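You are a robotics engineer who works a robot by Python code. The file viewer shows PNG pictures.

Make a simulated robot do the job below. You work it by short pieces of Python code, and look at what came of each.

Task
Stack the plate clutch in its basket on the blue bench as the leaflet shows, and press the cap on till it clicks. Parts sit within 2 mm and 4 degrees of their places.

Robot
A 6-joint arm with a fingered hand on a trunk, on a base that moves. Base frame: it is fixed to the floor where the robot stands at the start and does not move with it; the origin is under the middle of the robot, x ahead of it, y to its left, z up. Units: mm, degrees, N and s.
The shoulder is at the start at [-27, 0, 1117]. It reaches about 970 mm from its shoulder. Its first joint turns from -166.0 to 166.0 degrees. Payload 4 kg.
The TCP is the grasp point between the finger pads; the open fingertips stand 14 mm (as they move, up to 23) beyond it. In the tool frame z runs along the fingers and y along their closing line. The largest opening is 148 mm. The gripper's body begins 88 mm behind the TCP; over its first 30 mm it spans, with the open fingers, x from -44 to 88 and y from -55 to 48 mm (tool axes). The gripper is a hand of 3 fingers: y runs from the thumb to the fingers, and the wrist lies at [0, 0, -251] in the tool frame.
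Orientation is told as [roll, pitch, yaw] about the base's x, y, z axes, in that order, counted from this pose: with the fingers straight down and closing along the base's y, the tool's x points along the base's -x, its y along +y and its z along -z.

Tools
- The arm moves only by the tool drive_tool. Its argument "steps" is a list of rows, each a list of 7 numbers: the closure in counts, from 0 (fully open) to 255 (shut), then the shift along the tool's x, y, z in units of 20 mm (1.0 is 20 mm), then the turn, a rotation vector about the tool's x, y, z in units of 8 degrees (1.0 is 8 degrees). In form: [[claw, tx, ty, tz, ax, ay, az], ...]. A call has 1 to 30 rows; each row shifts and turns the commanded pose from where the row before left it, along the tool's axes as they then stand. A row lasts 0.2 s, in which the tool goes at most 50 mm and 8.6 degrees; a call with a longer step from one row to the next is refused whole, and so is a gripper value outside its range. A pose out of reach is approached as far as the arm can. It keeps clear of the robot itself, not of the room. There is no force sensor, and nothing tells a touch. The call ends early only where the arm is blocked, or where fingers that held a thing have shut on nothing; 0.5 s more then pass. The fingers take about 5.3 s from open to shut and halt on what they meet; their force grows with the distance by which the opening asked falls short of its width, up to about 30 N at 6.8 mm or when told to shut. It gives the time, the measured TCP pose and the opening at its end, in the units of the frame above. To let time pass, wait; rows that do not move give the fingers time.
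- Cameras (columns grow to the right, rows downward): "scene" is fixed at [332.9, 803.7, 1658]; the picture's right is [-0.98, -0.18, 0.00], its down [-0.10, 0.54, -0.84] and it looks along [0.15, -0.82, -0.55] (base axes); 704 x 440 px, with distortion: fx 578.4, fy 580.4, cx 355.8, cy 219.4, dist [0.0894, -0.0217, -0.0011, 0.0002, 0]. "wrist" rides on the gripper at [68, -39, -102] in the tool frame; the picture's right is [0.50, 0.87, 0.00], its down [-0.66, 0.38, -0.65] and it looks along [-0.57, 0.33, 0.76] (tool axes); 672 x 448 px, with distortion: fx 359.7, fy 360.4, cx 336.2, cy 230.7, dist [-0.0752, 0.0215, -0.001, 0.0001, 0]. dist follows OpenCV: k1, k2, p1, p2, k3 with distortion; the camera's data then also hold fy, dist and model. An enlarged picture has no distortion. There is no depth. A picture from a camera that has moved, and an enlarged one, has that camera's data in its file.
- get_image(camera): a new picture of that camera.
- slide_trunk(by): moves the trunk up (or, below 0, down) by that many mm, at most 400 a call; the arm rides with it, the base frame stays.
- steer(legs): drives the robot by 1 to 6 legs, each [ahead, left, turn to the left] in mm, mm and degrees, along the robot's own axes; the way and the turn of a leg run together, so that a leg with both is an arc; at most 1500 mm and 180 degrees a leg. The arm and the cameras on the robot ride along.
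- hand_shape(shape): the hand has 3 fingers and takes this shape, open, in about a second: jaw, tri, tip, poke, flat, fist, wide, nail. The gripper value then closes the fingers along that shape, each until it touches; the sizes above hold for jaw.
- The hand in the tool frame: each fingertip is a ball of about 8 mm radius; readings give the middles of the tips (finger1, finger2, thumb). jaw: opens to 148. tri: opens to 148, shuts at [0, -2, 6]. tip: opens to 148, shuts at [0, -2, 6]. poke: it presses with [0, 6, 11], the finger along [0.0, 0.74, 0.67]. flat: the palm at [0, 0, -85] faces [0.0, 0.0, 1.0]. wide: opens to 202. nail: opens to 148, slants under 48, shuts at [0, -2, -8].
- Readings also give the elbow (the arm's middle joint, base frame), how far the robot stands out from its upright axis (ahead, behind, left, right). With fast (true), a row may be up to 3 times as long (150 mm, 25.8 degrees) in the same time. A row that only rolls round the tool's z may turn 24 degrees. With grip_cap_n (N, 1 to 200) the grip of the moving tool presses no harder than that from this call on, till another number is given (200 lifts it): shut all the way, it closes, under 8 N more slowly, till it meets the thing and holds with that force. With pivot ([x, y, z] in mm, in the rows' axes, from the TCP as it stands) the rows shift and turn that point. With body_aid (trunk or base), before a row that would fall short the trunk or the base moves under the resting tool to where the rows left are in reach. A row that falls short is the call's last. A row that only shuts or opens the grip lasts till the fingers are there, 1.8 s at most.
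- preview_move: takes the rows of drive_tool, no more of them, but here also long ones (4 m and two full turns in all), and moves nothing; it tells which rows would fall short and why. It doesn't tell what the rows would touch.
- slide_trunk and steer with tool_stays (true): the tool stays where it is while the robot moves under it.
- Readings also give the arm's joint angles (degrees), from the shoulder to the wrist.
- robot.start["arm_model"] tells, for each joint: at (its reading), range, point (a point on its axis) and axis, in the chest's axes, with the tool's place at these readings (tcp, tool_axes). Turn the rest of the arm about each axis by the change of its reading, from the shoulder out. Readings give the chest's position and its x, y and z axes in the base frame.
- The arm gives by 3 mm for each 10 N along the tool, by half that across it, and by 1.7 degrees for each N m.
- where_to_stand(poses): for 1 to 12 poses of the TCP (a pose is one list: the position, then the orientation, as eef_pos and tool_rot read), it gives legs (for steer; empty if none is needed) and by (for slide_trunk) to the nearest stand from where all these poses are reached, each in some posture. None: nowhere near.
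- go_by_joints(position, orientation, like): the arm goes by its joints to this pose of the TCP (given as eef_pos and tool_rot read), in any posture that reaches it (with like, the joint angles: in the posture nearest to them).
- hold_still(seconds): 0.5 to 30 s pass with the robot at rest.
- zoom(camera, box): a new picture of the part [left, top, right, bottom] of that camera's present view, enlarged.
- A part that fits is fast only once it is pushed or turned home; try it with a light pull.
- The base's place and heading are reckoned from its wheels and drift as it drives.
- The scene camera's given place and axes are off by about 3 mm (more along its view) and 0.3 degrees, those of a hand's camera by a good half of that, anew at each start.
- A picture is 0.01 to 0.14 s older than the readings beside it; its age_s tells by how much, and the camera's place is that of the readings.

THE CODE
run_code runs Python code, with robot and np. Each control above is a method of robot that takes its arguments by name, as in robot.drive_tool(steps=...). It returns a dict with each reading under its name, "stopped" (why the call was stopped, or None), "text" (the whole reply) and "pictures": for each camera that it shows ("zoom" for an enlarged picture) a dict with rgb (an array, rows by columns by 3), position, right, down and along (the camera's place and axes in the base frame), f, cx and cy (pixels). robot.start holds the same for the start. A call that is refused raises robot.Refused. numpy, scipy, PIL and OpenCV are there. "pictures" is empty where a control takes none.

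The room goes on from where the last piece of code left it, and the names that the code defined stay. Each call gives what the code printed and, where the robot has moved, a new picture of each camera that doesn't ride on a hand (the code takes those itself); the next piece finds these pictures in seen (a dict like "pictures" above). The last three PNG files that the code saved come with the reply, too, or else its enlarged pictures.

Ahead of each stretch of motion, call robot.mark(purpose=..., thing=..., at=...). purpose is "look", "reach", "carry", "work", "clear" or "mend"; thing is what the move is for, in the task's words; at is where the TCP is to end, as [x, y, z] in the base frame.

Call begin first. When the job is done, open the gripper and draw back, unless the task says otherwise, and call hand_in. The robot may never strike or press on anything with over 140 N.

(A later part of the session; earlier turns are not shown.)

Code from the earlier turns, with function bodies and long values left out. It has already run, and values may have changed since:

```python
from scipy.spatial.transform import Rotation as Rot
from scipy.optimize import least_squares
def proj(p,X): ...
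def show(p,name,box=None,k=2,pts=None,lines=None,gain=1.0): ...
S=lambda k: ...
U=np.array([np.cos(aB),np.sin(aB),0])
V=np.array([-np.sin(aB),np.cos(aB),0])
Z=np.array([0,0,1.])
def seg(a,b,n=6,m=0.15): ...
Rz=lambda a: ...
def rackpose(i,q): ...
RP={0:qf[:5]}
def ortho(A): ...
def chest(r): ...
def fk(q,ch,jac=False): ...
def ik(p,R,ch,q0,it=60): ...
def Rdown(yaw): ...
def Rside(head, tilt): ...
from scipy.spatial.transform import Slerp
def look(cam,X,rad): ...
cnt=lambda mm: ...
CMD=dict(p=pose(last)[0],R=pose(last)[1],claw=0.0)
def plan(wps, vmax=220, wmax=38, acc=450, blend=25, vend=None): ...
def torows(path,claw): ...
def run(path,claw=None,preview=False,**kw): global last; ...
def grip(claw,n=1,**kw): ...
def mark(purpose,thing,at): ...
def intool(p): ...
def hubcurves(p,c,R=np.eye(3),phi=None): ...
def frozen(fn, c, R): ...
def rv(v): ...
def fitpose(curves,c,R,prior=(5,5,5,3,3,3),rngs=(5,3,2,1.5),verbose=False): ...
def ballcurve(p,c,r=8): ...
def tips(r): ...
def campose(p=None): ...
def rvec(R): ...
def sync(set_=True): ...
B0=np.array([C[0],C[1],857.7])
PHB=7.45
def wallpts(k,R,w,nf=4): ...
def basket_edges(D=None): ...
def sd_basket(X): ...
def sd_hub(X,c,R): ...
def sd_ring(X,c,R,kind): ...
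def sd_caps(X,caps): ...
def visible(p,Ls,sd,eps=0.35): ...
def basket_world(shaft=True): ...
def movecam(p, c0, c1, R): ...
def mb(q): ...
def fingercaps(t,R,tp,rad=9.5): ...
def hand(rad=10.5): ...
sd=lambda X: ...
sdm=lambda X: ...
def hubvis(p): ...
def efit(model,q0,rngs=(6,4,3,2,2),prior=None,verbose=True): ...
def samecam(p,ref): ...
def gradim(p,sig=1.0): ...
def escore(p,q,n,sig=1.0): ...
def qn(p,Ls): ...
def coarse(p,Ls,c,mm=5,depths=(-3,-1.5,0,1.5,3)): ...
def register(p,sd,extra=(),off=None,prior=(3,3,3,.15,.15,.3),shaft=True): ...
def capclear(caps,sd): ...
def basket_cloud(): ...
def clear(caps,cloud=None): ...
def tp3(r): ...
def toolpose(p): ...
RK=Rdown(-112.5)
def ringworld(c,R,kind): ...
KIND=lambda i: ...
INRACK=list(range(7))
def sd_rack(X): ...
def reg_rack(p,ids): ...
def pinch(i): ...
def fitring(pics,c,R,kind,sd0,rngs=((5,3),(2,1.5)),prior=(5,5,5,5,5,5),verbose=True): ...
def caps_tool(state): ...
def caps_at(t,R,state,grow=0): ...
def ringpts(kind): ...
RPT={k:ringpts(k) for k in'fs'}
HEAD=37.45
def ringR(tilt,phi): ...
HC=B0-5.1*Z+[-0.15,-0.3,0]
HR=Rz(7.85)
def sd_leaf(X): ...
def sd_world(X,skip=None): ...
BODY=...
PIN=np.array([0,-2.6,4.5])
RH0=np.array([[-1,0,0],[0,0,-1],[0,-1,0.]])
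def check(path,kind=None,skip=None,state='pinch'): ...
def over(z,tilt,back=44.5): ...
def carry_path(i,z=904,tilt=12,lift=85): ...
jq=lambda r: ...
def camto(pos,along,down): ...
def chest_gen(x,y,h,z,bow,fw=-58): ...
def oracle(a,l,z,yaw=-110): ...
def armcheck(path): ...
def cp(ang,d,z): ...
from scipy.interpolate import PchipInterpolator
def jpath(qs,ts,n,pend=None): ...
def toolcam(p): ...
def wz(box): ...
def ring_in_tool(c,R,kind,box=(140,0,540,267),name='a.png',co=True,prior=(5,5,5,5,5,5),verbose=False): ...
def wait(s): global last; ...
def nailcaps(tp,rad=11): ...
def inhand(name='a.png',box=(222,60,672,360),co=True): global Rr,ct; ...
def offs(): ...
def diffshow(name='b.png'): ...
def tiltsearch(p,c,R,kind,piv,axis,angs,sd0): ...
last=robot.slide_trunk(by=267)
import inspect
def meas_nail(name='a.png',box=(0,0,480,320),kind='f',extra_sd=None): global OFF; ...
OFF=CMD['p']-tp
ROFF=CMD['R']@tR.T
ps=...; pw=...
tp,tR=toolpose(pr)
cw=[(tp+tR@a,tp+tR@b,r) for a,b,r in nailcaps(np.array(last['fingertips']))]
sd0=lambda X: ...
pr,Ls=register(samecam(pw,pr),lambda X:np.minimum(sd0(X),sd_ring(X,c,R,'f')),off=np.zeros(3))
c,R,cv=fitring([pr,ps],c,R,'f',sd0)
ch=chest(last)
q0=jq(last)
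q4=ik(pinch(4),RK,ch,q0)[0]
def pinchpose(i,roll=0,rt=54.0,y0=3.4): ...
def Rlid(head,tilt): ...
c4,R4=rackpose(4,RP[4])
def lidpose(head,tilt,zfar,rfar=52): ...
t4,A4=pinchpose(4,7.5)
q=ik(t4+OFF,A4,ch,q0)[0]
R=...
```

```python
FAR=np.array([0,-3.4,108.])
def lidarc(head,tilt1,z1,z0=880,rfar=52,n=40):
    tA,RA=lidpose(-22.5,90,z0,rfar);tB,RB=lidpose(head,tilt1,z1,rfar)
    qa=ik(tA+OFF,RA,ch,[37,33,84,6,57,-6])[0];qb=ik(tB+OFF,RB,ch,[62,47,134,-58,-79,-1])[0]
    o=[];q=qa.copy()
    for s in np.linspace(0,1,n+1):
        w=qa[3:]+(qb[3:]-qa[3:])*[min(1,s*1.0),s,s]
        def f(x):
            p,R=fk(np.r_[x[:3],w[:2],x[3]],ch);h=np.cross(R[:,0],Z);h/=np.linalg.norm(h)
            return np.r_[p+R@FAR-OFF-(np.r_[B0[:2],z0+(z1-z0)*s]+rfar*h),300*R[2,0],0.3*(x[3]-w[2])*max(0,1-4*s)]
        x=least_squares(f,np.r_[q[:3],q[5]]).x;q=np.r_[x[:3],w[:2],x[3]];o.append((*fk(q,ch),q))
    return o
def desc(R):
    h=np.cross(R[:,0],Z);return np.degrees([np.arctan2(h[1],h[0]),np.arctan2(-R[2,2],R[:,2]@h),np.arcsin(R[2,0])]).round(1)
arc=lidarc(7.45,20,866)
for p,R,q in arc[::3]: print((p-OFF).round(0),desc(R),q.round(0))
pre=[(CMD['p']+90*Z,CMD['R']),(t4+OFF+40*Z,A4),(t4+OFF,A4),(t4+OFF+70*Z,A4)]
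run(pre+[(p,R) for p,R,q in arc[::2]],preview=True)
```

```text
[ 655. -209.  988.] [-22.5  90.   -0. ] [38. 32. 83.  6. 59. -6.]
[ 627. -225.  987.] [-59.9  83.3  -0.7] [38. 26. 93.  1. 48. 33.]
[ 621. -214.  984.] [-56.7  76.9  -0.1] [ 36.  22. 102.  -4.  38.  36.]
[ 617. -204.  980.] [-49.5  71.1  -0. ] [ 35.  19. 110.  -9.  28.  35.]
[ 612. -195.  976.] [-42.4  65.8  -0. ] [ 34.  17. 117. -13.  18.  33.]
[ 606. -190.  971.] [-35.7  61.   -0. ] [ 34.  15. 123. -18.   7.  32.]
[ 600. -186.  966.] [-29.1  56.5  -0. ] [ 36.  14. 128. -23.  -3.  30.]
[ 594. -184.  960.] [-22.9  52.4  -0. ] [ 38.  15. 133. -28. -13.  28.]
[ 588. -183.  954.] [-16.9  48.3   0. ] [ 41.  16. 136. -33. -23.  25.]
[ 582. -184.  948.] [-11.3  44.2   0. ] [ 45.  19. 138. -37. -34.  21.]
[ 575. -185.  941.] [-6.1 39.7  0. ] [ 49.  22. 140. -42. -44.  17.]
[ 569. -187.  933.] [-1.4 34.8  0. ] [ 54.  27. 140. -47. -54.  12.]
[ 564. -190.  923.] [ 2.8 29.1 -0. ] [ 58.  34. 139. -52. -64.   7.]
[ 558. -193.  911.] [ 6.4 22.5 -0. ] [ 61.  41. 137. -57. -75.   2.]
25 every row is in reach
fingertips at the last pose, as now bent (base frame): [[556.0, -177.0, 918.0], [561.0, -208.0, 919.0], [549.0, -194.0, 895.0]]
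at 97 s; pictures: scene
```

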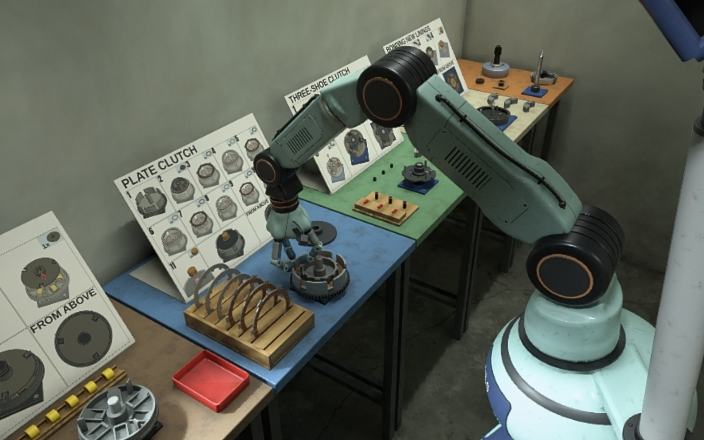

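```python
def lidarc(head,tilt1,z1,z0=880,rfar=52,n=40,j4=None):
    tA,RA=lidpose(-22.5,90,z0,rfar);tB,RB=lidpose(head,tilt1,z1,rfar)
    qa=ik(tA+OFF,RA,ch,[37,33,84,6,57,-6])[0];qb=ik(tB+OFF,RB,ch,[62,47,134,-58,-79,-1])[0]
    o=[];q=qa.copy();f4=PchipInterpolator([0,.3,.5,.75,1],[qa[3],0,-17,-42,qb[3]])
    for s in np.linspace(0,1,n+1):
        w=np.array([f4(s),qa[4]+(qb[4]-qa[4])*s]);hd=-22.5+(head+22.5)*s**2
        def f(x):
            p,R=fk(np.r_[x[:3],w[:2],x[3]],ch);h=np.cross(R[:,0],Z);h/=np.linalg.norm(h)
            return np.r_[p+R@FAR-OFF-(np.r_[B0[:2],z0+(z1-z0)*s]+rfar*h),57.3*R[2,0]*(0.2+3*s*s),np.degrees(np.arctan2(h[1],h[0]))-hd]
        x=least_squares(f,np.r_[q[:3],q[5]]).x;q=np.r_[x[:3],w[:2],x[3]];o.append((*fk(q,ch),q))
    return o
arc=lidarc(7.45,20,866)
for p,R,q in arc[::4]: print((p-OFF).round(0),desc(R),q.round(0))
run(pre+[(p,R) for p,R,q in arc[::3]],preview=True)
```

```text
[ 655. -209.  988.] [-22.5  90.   -0. ] [38. 32. 83.  6. 59. -6.]
[ 643. -201.  986.] [-22.2  82.3  -1.6] [37. 26. 95.  5. 45. -6.]
[ 632. -192.  982.] [-21.4  74.7  -3.7] [ 35.  20. 106.   3.  31.  -4.]
[ 620. -184.  976.] [-20.2  67.4  -5.5] [ 34.  17. 116.  -0.  18.  -2.]
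[ 609. -178.  969.] [-19.2  60.3  -6.7] [ 34.  15. 125.  -7.   4.   3.]
[ 598. -177.  962.] [-18.2  53.8  -5.4] [ 36.  14. 132. -17. -10.  12.]
[ 588. -179.  954.] [-15.3  48.   -2.7] [ 40.  16. 137. -27. -23.  17.]
[ 580. -183.  946.] [-9.5 42.6 -0.6] [ 46.  20. 139. -38. -37.  18.]
[ 571. -187.  936.] [-2.8 36.5  0.1] [ 52.  26. 140. -46. -51.  14.]
[ 563. -191.  923.] [ 3.3 29.1  0.1] [ 58.  34. 139. -53. -64.   8.]
[ 556. -194.  906.] [ 7.4 20.  -0. ] [ 62.  44. 136. -58. -78.   1.]
18 every row is in reach
fingertips at the last pose, as now bent (base frame): [[559.0, -176.0, 923.0], [563.0, -207.0, 924.0], [550.0, -193.0, 900.0]]
at 97 s; pictures: scene
```

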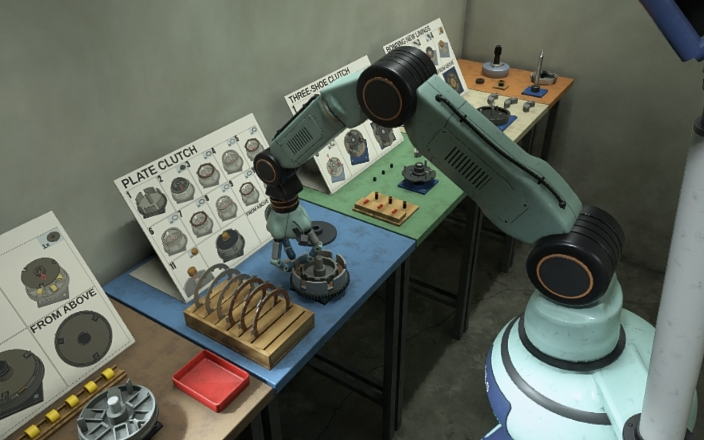

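```python
a=CMD['p'];hov=t4+OFF-32*A4[:,2]
up=a+0.3*(hov-a);up[2]=955
mark('clear','first friction plate',up)
run(plan([(a+[5,1,25],CMD['R'],70),(up,Slerp([0,1],Rot.from_matrix([CMD['R'],A4]))(0.3).as_matrix())],blend=12))
mark('reach','first steel plate',hov)
last=robot.hand_shape(shape='jaw');CMD['claw']=0;print(last['eef_pos'],last['opening'])
run(plan([(hov,A4)],vmax=70),cnt(18))
if last['opening']>20: grip(cnt(18))
sync(False)
```

```text
rows 6 t 98.8 pos [ 692.2 -134.6  953.6] err [-0.87  0.34 -1.4 ] rot err [ 0.01  0.28 -0.2 ] open 19.1 [[14.4, 8.4, -7.2], [-15.8, 8.9, -8.1], [-0.4, -17.2, -8.4]]
[692.2, -134.9, 953.4] 143.5
rows 10 t 102.2 pos [757.8 -34.9 946.8] err [-2.66  0.11 -0.19] rot err [-0.09  0.04  0.  ] open 22.2 [[9.6, 6.4, 3.7], [-10.6, 6.0, 4.2], [-0.5, -18.5, 4.3]]
rows 1 t 102.5 pos [757.8 -34.8 946.9] err [-2.66  0.21 -0.09] rot err [ 0. -0. -0.] open 16.2 [[10.8, 6.1, 4.7], [-10.9, 5.7, 5.1], [0.1, -14.9, 4.6]]
cam-based pose [757.96 -36.83 947.34] vs cmd [-2.5  -1.82  0.35] [-0.04  0.1  -0.13] vs reading [ 0.16 -2.03  0.44] [-0.04  0.1  -0.13]
at 103 s; pictures: scene
```

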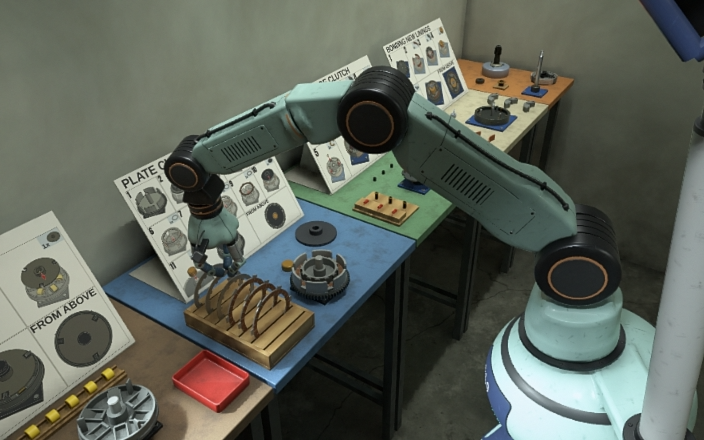

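```python
r=robot.get_image(camera='wrist');print(r['text'])
def tcaps(t,R,state,grow=1.5): return caps_at(t,R,state,grow)
def meas_rack(ids,state=18,box=(0,0,672,448),goal=None):
    global OFF,ROFF
    pw=robot.zoom(camera='wrist',box=list(map(float,box)))['pictures']['zoom'];tp,tR=toolpose(pw)
    caps=tcaps(CMD['p']-OFF,tR,state);sd_=lambda X:np.minimum(sd_rack(X),sd_caps(X,caps));c0=rackpose(ids[0],RP[ids[0]])[0]
    p=movecam(pw,c0,c0+OFF+tp-CMD['p'],np.eye(3));Ls=sum([ringworld(*rackpose(i,RP[i]),KIND(i)) for i in ids],[])
    p=movecam(p,c0,c0+coarse(p,[L for _,L in visible(p,Ls,sd_,.15)],c0+40*Z),np.eye(3))
    for rg in((4,3),(2,1.5)):
        caps=tcaps(*toolpose(p),state)
        cv=visible(p,Ls,sd_,.15);c,R=fitpose(cv,c0,np.eye(3),prior=(3,3,3,.15,.15,.4),rngs=rg,verbose=rg[-1]<2);p=movecam(p,c0,c,R)
    tp,tR=toolpose(p);OFF=CMD['p']-tp;ROFF=CMD['R']@tR.T;print('OFF',OFF,'ROFF',rvec(ROFF))
    show(p,'a.png',lines=[L for _,L in cv],gain=1.3)
    ps=S(look('scene',tp+20*tR[:,2],70));show(ps,'b.png',gain=1.3,pts=proj(ps,np.array(last['fingertips'])@tR.T+tp))
    return p,ps
pr,ps=meas_rack([4,3,2,5],box=(40,0,600,373))
```

```text
taken
fit [ 0.01 -0.02 -0.03  0.1  -0.03 -0.01] sd [0.03 0.06 0.09 0.07 0.06 0.03] n 730 med 0.27 inl 0.72
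OFF [6.98 1.23 2.39] ROFF [ 0.5  -0.23  0.09]
at 103 s; pictures: a.png, b.png
```

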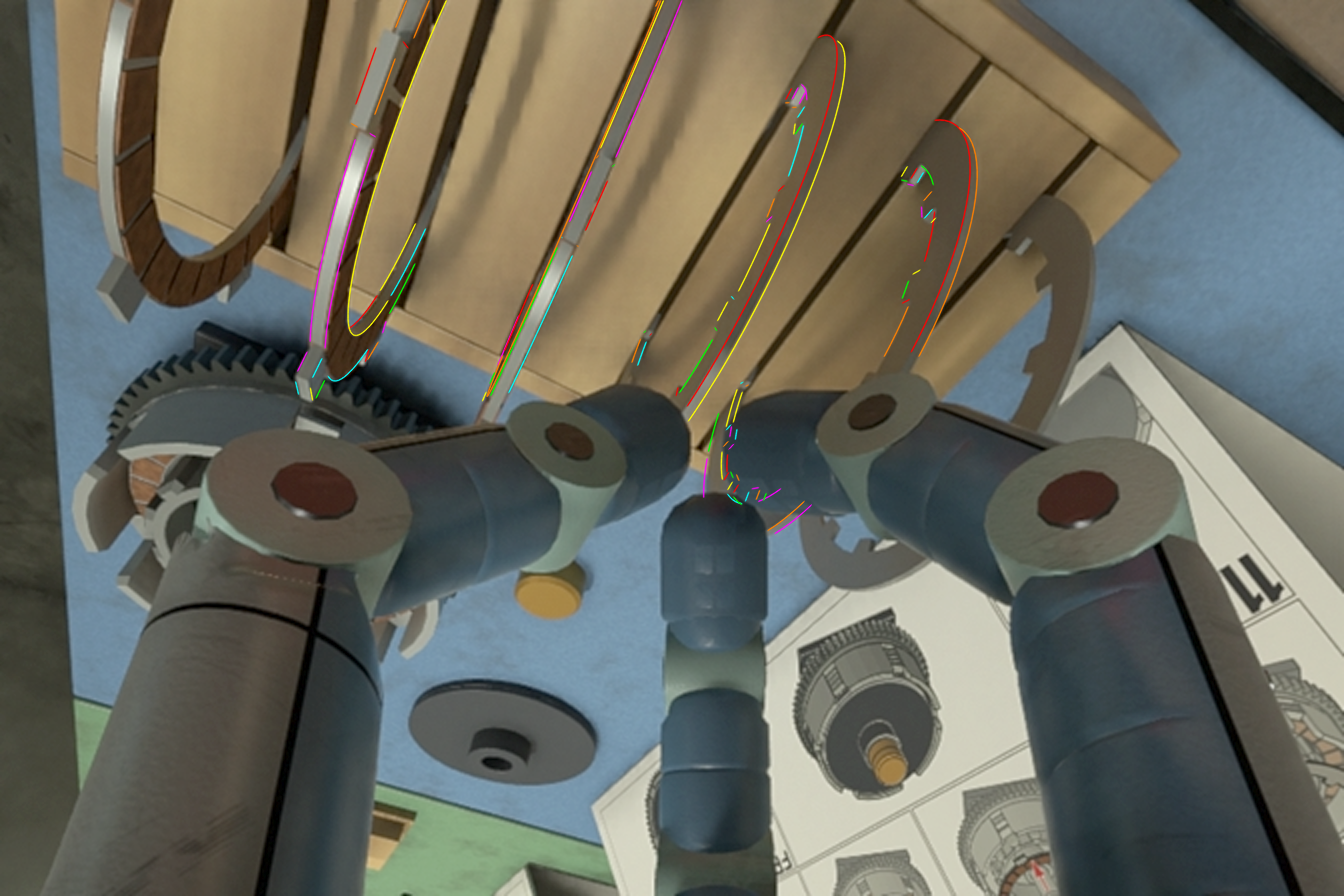

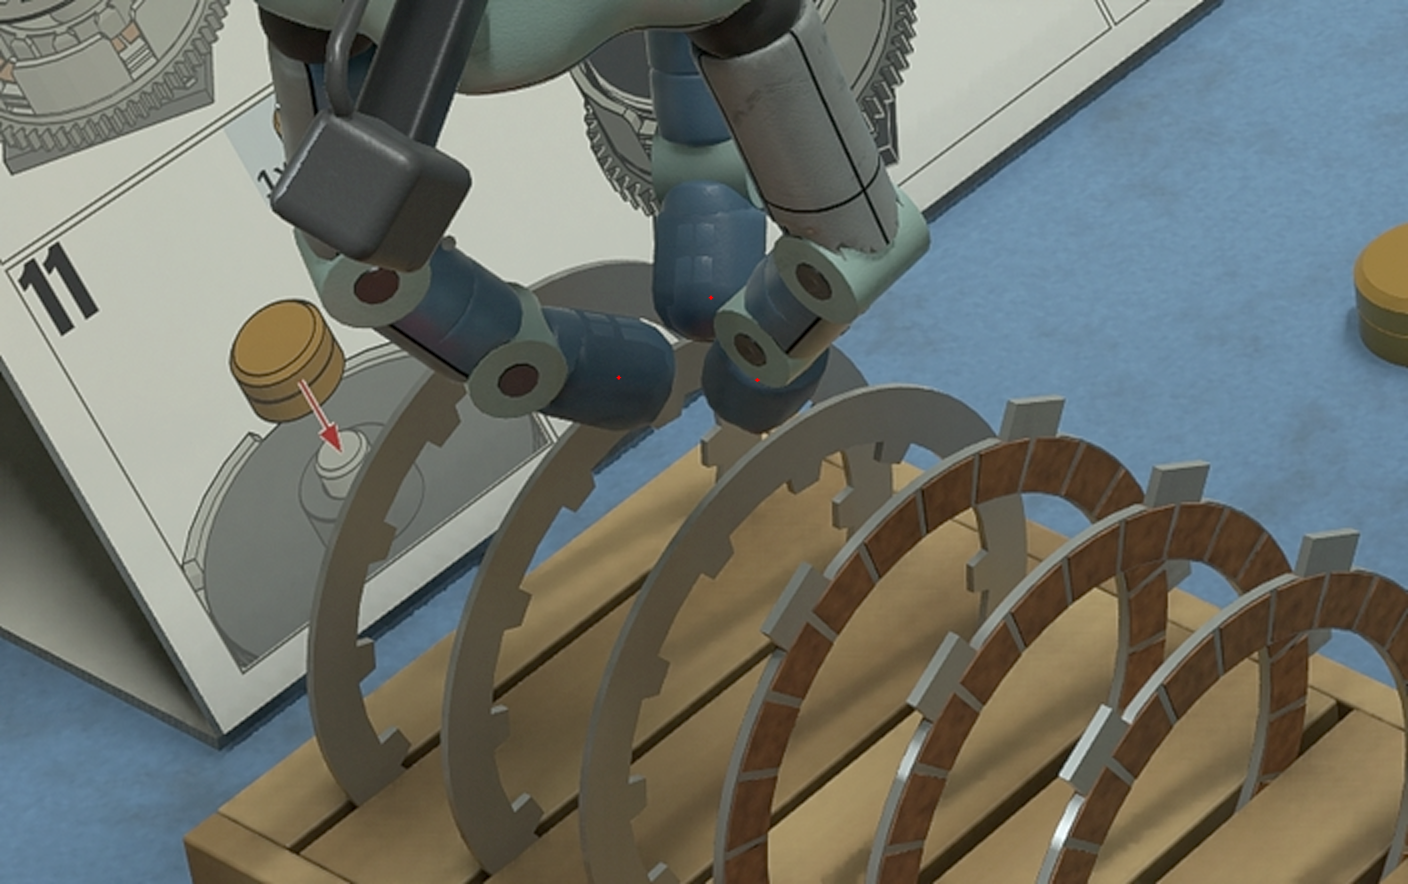

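```python
t4,A4=pinchpose(4,7.5,53.0,3.8);g=(t4+OFF,ROFF@A4)
mark('reach','first steel plate',g[0])
run(plan([(g[0]-20*A4[:,2],g[1]),g],vmax=40,blend=5),cnt(22))
pr,ps=meas_rack([4,3,2,5],box=(40,0,600,373));tp,tR=toolpose(pr)
c4,R4=rackpose(4,RP[4]);print('ring in tool',(c4-tp)@tR)
```

```text
rows 5 t 104.0 pos [756.9 -41.4 915.5] err [-1.96 -0.84 -0.29] rot err [-0.5   0.23 -0.09] open 21.8 [[15.6, 9.7, 5.9], [-15.7, 9.6, 6.4], [-0.1, -19.0, 5.5]]
fit [ 0.02 -0.05 -0.11  0.04 -0.01 -0.04] sd [0.03 0.04 0.06 0.07 0.05 0.03] n 662 med 0.26 inl 0.82
OFF [6.52 2.88 1.81] ROFF [ 0.71 -0.43  0.21]
ring in tool [ 1.65 -4.75 53.4 ]
at 104 s; pictures: scene, a.png, b.png
```

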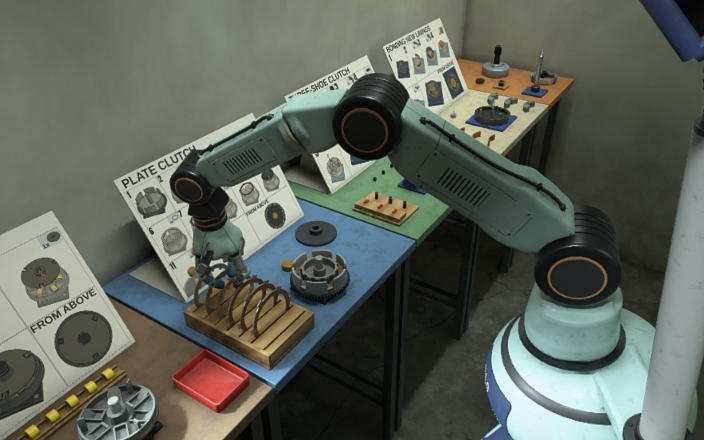

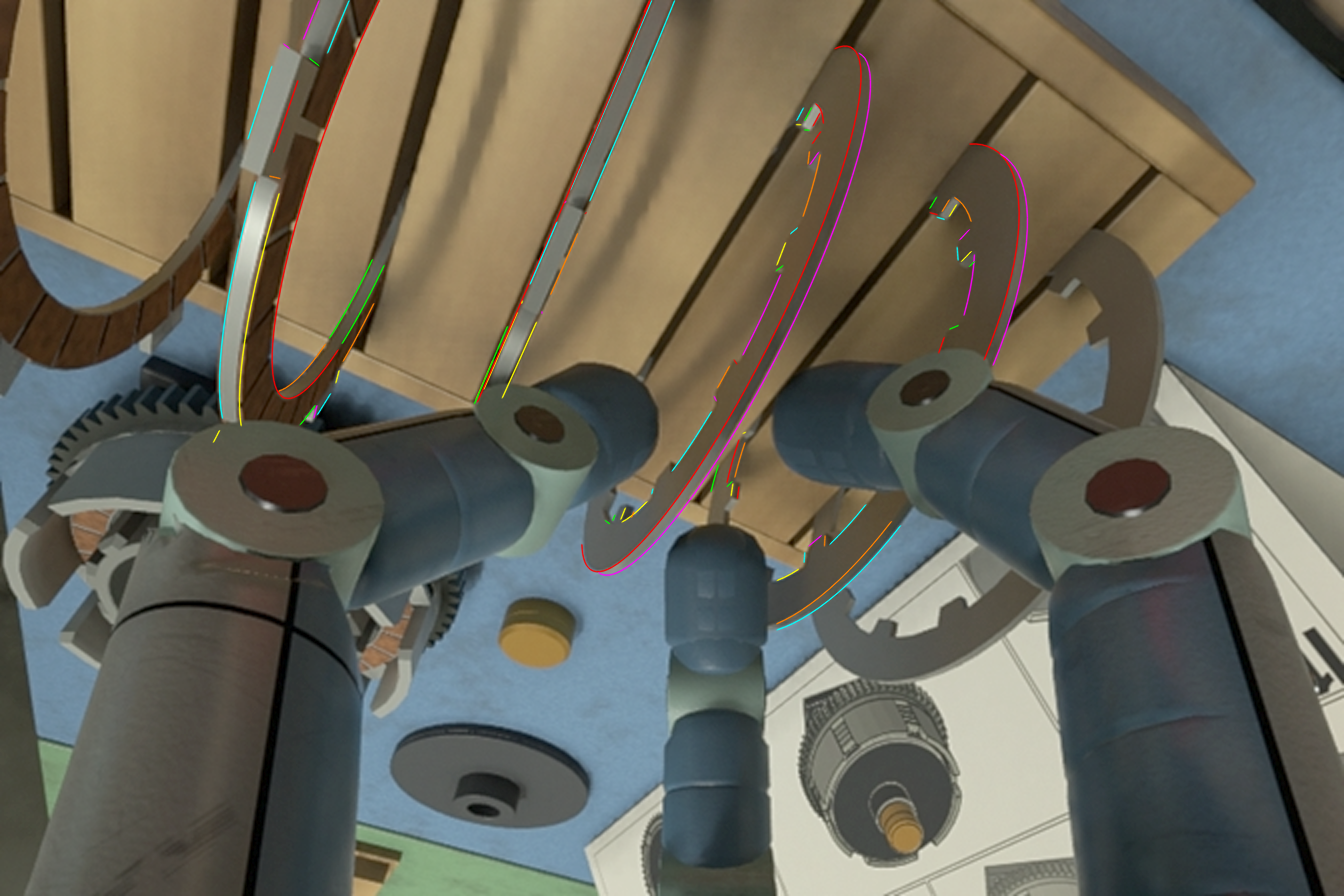

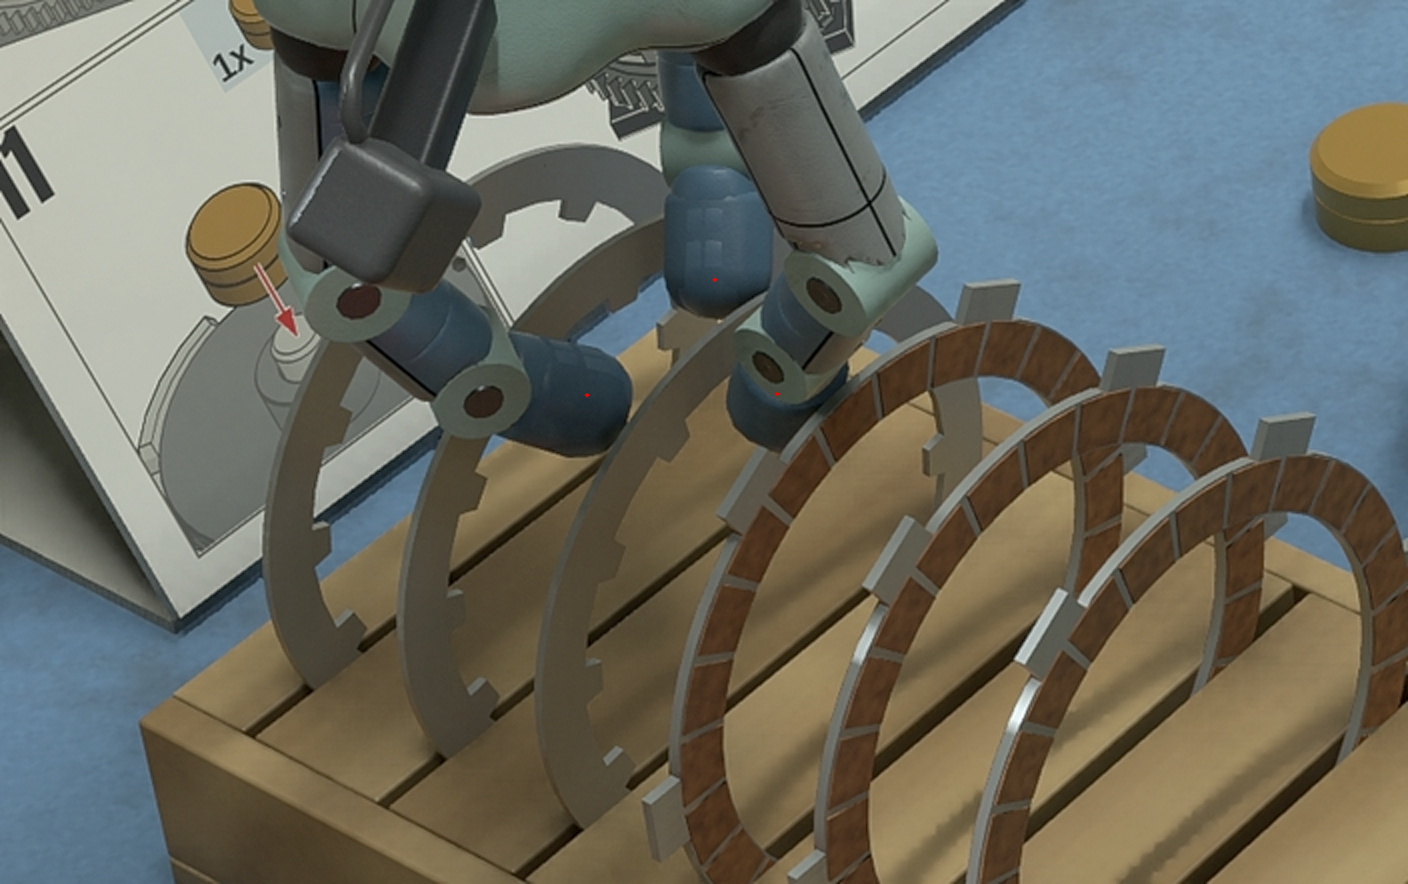

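```python
ct=(c4-tp)@tR;Rr=tR.T@R4;KD='s'
grip(255,2,grip_cap_n=7.5)
def pcaps(grow=1.0):
    tp_=np.array(last['fingertips']);o=caps_tool('pinch');o=[(a,b,r+grow) for a,b,r in o]
    for i in range(3): o[3*i+2]=(o[3*i+2][0],tp_[i],8.3+grow)
    return o
def inpinch(name='a.png',box=(170,0,530,240),search=None):
    global ct,Rr
    p=wz(box);caps=pcaps();tp,tR=CMD['p']-OFF,ROFF.T@CMD['R']
    sd0=lambda X:np.minimum(sd_caps(X,caps),sd_world(X@tR.T+tp,HELD))
    if search is not None:
        s_,a,ct,Rr=tiltsearch(p,ct,Rr,KD,np.array([0,-4,5.]),(1,0,0),search,sd0);print('search',a,s_)
    ct,Rr,cv=fitring([p],ct,Rr,KD,sd0,prior=(2,2,2,4,4,4));show(p,name,lines=[L for _,L in cv],gain=1.4);rep()
    return p
def rep():
    n=Rr[:,2]*np.sign(Rr[1,2]);T=np.array(last['fingertips'])-ct
    print('ring in tool',ct,'droop to thumb %.1f twist %.1f'%(np.degrees(np.arcsin(n[2])),np.degrees(np.arcsin(n[0]))),'tip r',np.linalg.norm(T-np.outer(T@n,n),axis=1),'tip h',T@n,'phase %.1f'%np.degrees(np.arctan2(Rr[2,0],Rr[0,0])))
HELD=4
p=inpinch();ps=S(look('scene',tp+20*tR[:,2],70));show(ps,'b.png',gain=1.3)
```

```text
rows 2 t 105.6 pos [756.9 -41.4 915.4] err [-1.96 -0.84 -0.39] rot err [-0.5   0.23 -0.09] open 0.0 [[5.1, 4.1, 6.1], [-7.0, 3.8, 5.6], [-0.3, -8.4, 6.4]]
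fit [-0.02  0.11 -0.03 -0.13 -1.06 -0.04] sd [0.12 0.17 0.61 0.09 0.38 0.11] n 89 med 0.32 inl 0.69
ring in tool [ 1.23 -5.26 52.5 ] droop to thumb 1.0 twist 0.6 tip r [46.71 47.78 46.07] tip h [ 8.63  8.19 -3.92] phase 167.3
at 106 s; pictures: scene, a.png, b.png
```

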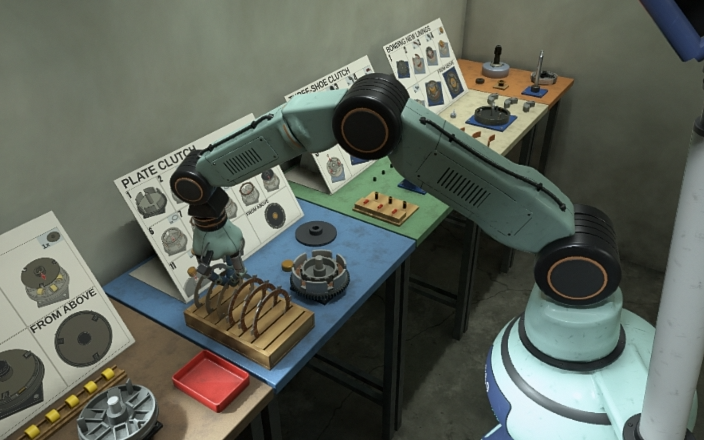

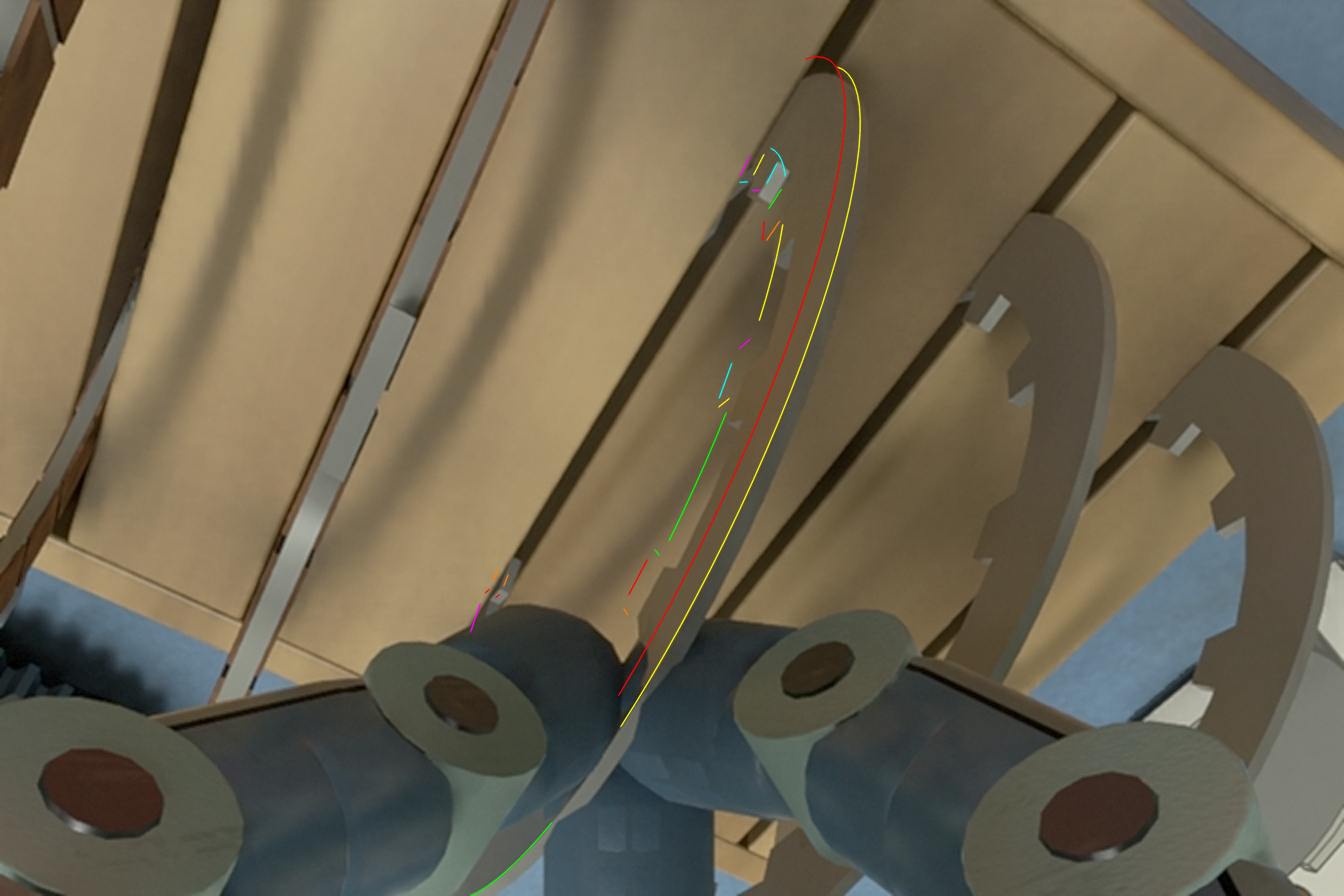

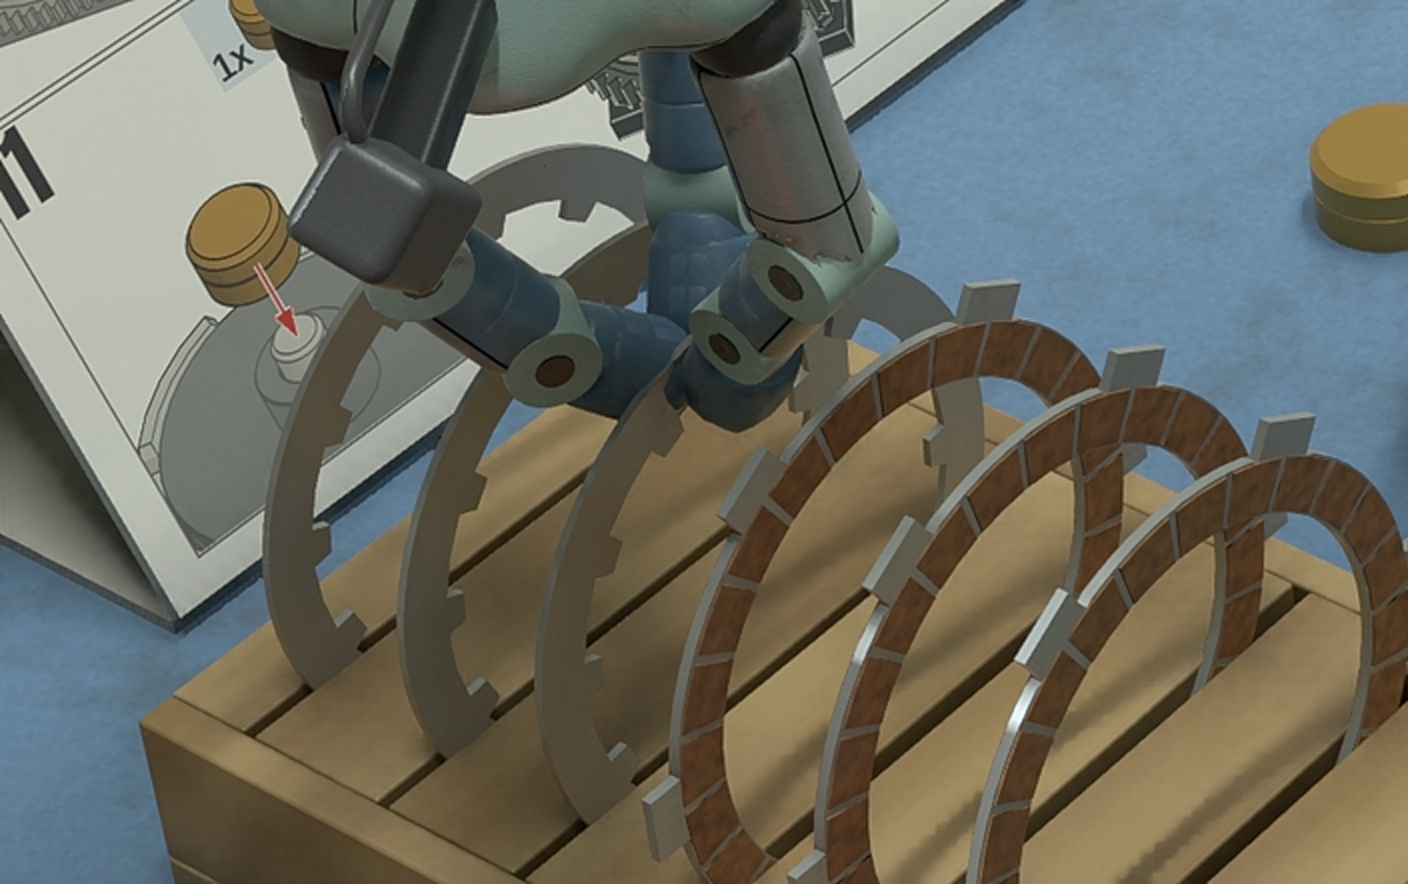

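```python
a=CMD['p'];g=a+50*Z-1.5*U
mark('carry','first steel plate',g)
run(plan([(a+8*Z-1.5*U,CMD['R']),(g,CMD['R'])],vmax=50,blend=4))
INRACK.remove(4)
ct=np.array([1.6,-2.4,53.4])
p=inpinch(search=np.arange(-12,12.1,1.5));ps=S(look('scene',CMD['p']-OFF+45*CMD['R'][:,2],70));show(ps,'b.png',gain=1.3)
```

```text
rows 6 t 107.1 pos [757.4 -40.2 967.5] err [-0.07 -0.22  1.71] rot err [-0.5   0.23 -0.09] open 0.0 [[5.1, 4.1, 6.1], [-7.0, 3.8, 5.6], [-0.3, -8.4, 6.4]]
search 0.0 1.725460311125819
fit [-0.13  0.32  1.29  0.09  0.32 -0.05] sd [0.06 0.07 0.27 0.04 0.11 0.05] n 331 med 0.19 inl 0.91
ring in tool [-0.27 -2.69 53.93] droop to thumb 0.7 twist 0.2 tip r [48.2  48.87 47.46] tip h [ 6.25  5.9  -6.27] phase 166.3
at 107 s; pictures: scene, a.png, b.png
```

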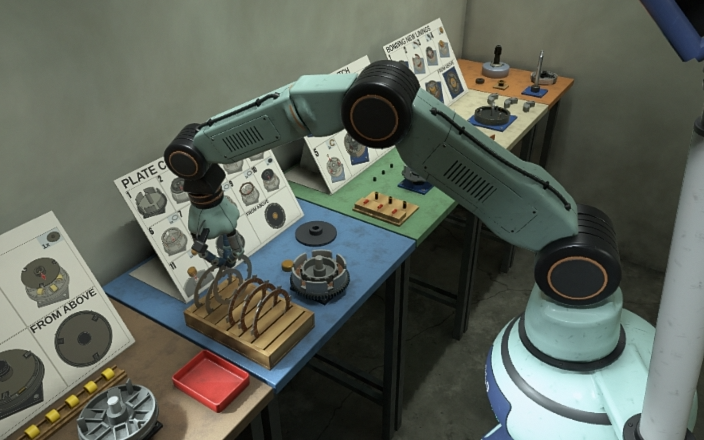

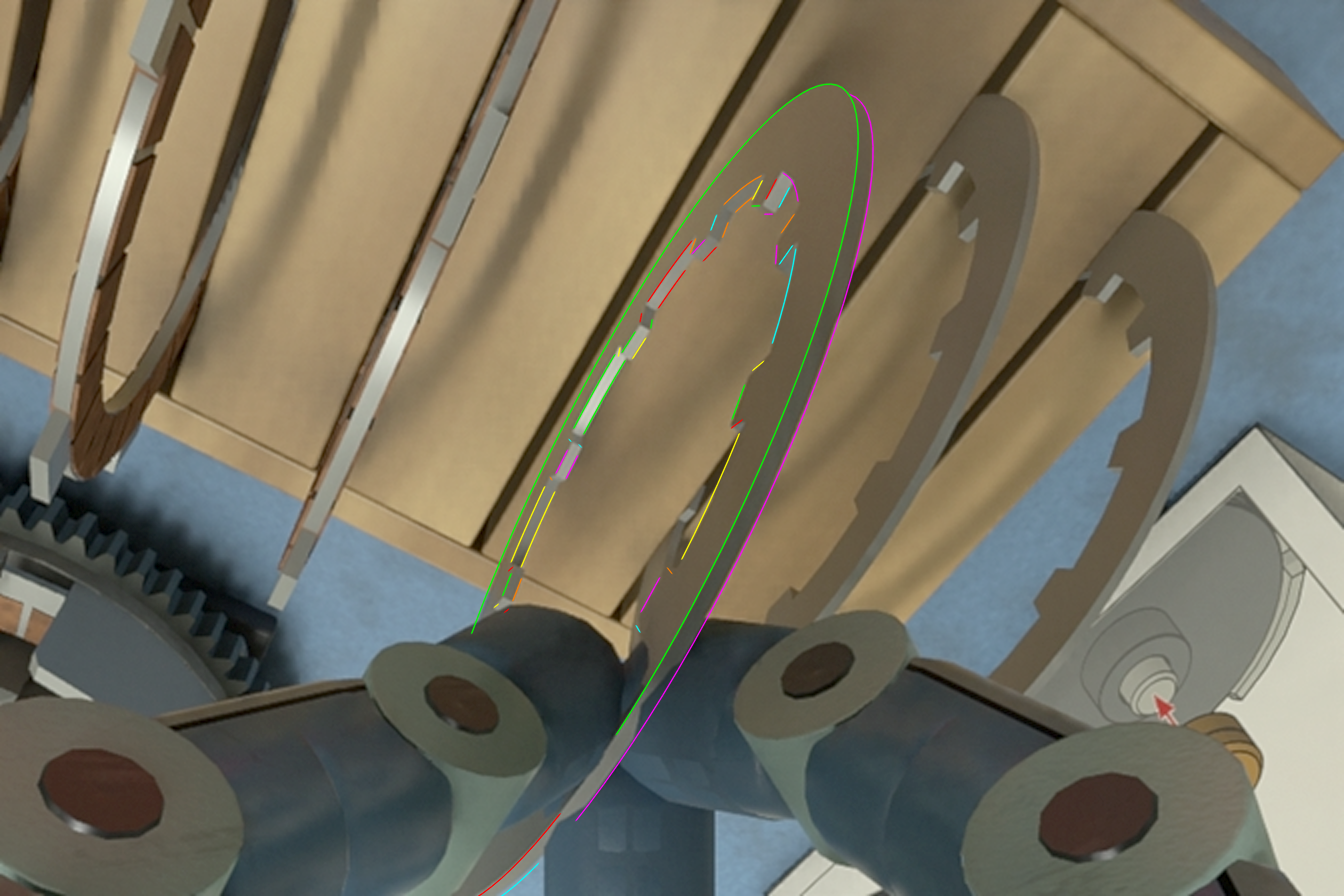

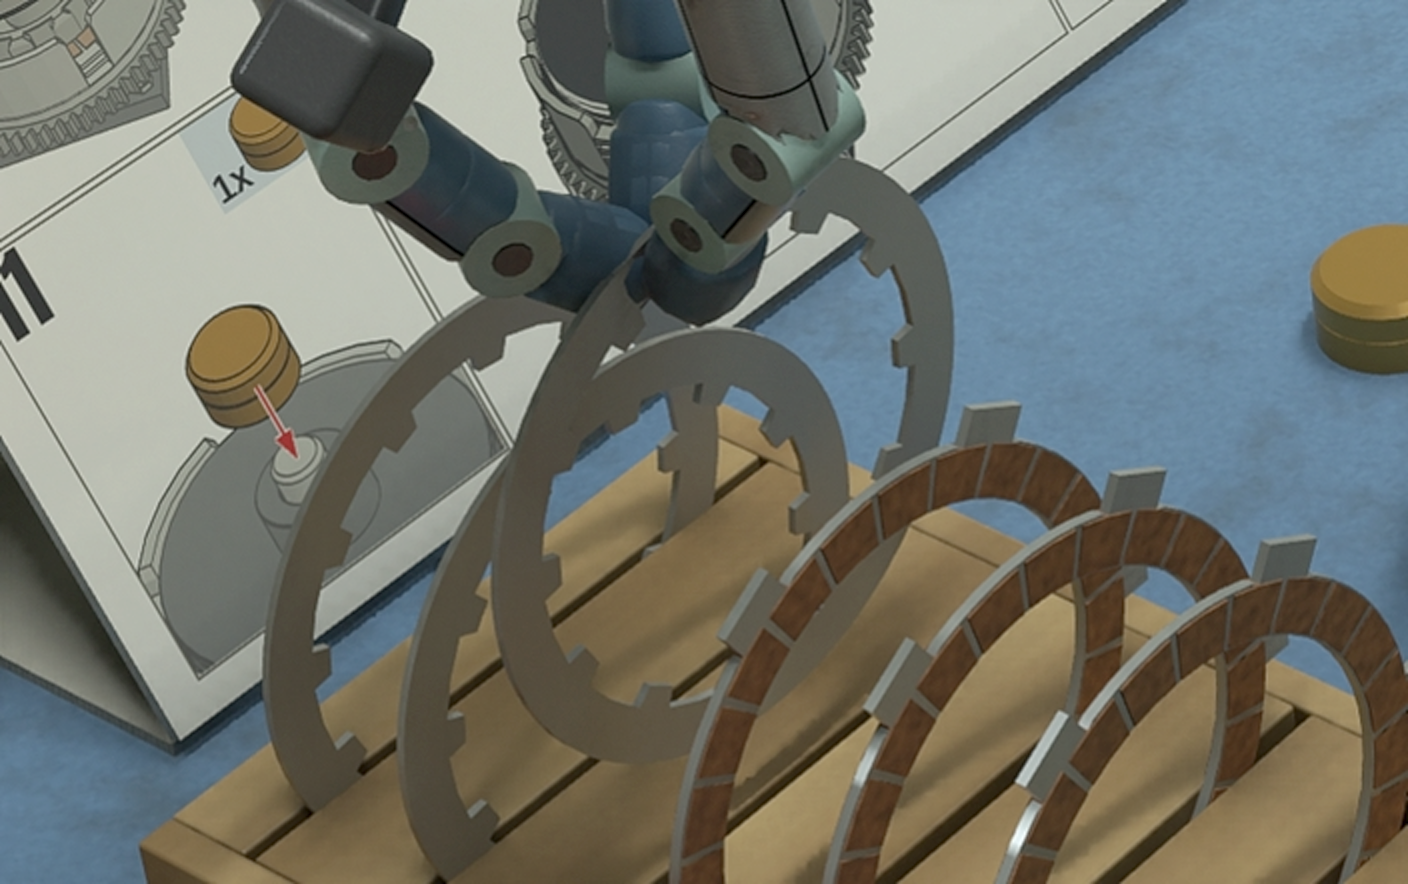

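```python
def chk(path,kind=None,state='pinch'):
    o=[];full=[(CMD['p'],CMD['R'])]+path
    for (a,A),(b,B) in zip(full[:-1],full[1:]):
        m=[]
        for t,R in(((a+b)/2-OFF,ROFF.T@ortho(A+B)),(b-OFF,ROFF.T@B)):
            caps=caps_at(t,R,state)+[(R@x+t,R@y+t,r) for x,y,r in BODY]
            m.append((min((sd_world(seg(x,y,8,0))-r).min() for x,y,r in caps),sd_world((RPT[kind]@Rr.T+ct)@R.T+t).min() if kind else 99))
        o.append(np.min(m,0))
    print('hand ',np.array(o)[:,0].round(1));print('plate',np.array(o)[:,1].round(1))
arc=lidarc(7.45,20,866,z0=872)
a=CMD['p'];mid=a-115*V+20*Z
path=plan([(mid,ortho(CMD['R']+2*RK)),arc[11][:2]],vmax=110,wmax=22,acc=250,blend=30);chk(path,'s')
mark('carry','first steel plate',arc[11][0])
run(path)
p=inpinch(search=np.arange(-24,24.1,1.5));ps=S(look('scene',CMD['p']-OFF+60*CMD['R'][:,2],85));show(ps,'b.png',gain=1.3)
```

```text
hand  [31.2 22.7 29.2 40.7 53.9 66.8 77.9 85.5 82.5 79.5 76.6 74.6 73.9]
plate [18.1 19.6 22.5 25.9 29.3 28.9 24.4 19.  14.6 13.  12.4 12.2 12.3]
rows 13 t 110.1 pos [ 628.6 -183.5  974.4] err [-1.13 -0.77  0.45] rot err [-0.3   0.17 -0.07] open 0.0 [[5.1, 4.1, 6.1], [-7.0, 3.8, 5.6], [-0.3, -8.4, 6.4]]
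search 1.5 2.3988692345251454
fit [-0.   -0.01 -0.02 -0.   -0.04  0.01] sd [0.06 0.06 0.25 0.04 0.1  0.05] n 328 med 0.24 inl 0.94
ring in tool [-0.41 -3.41 54.09] droop to thumb 1.6 twist 0.1 tip r [48.5  49.12 47.53] tip h [ 6.17  5.83 -6.33] phase 166.5
at 110 s; pictures: scene, a.png, b.png
```

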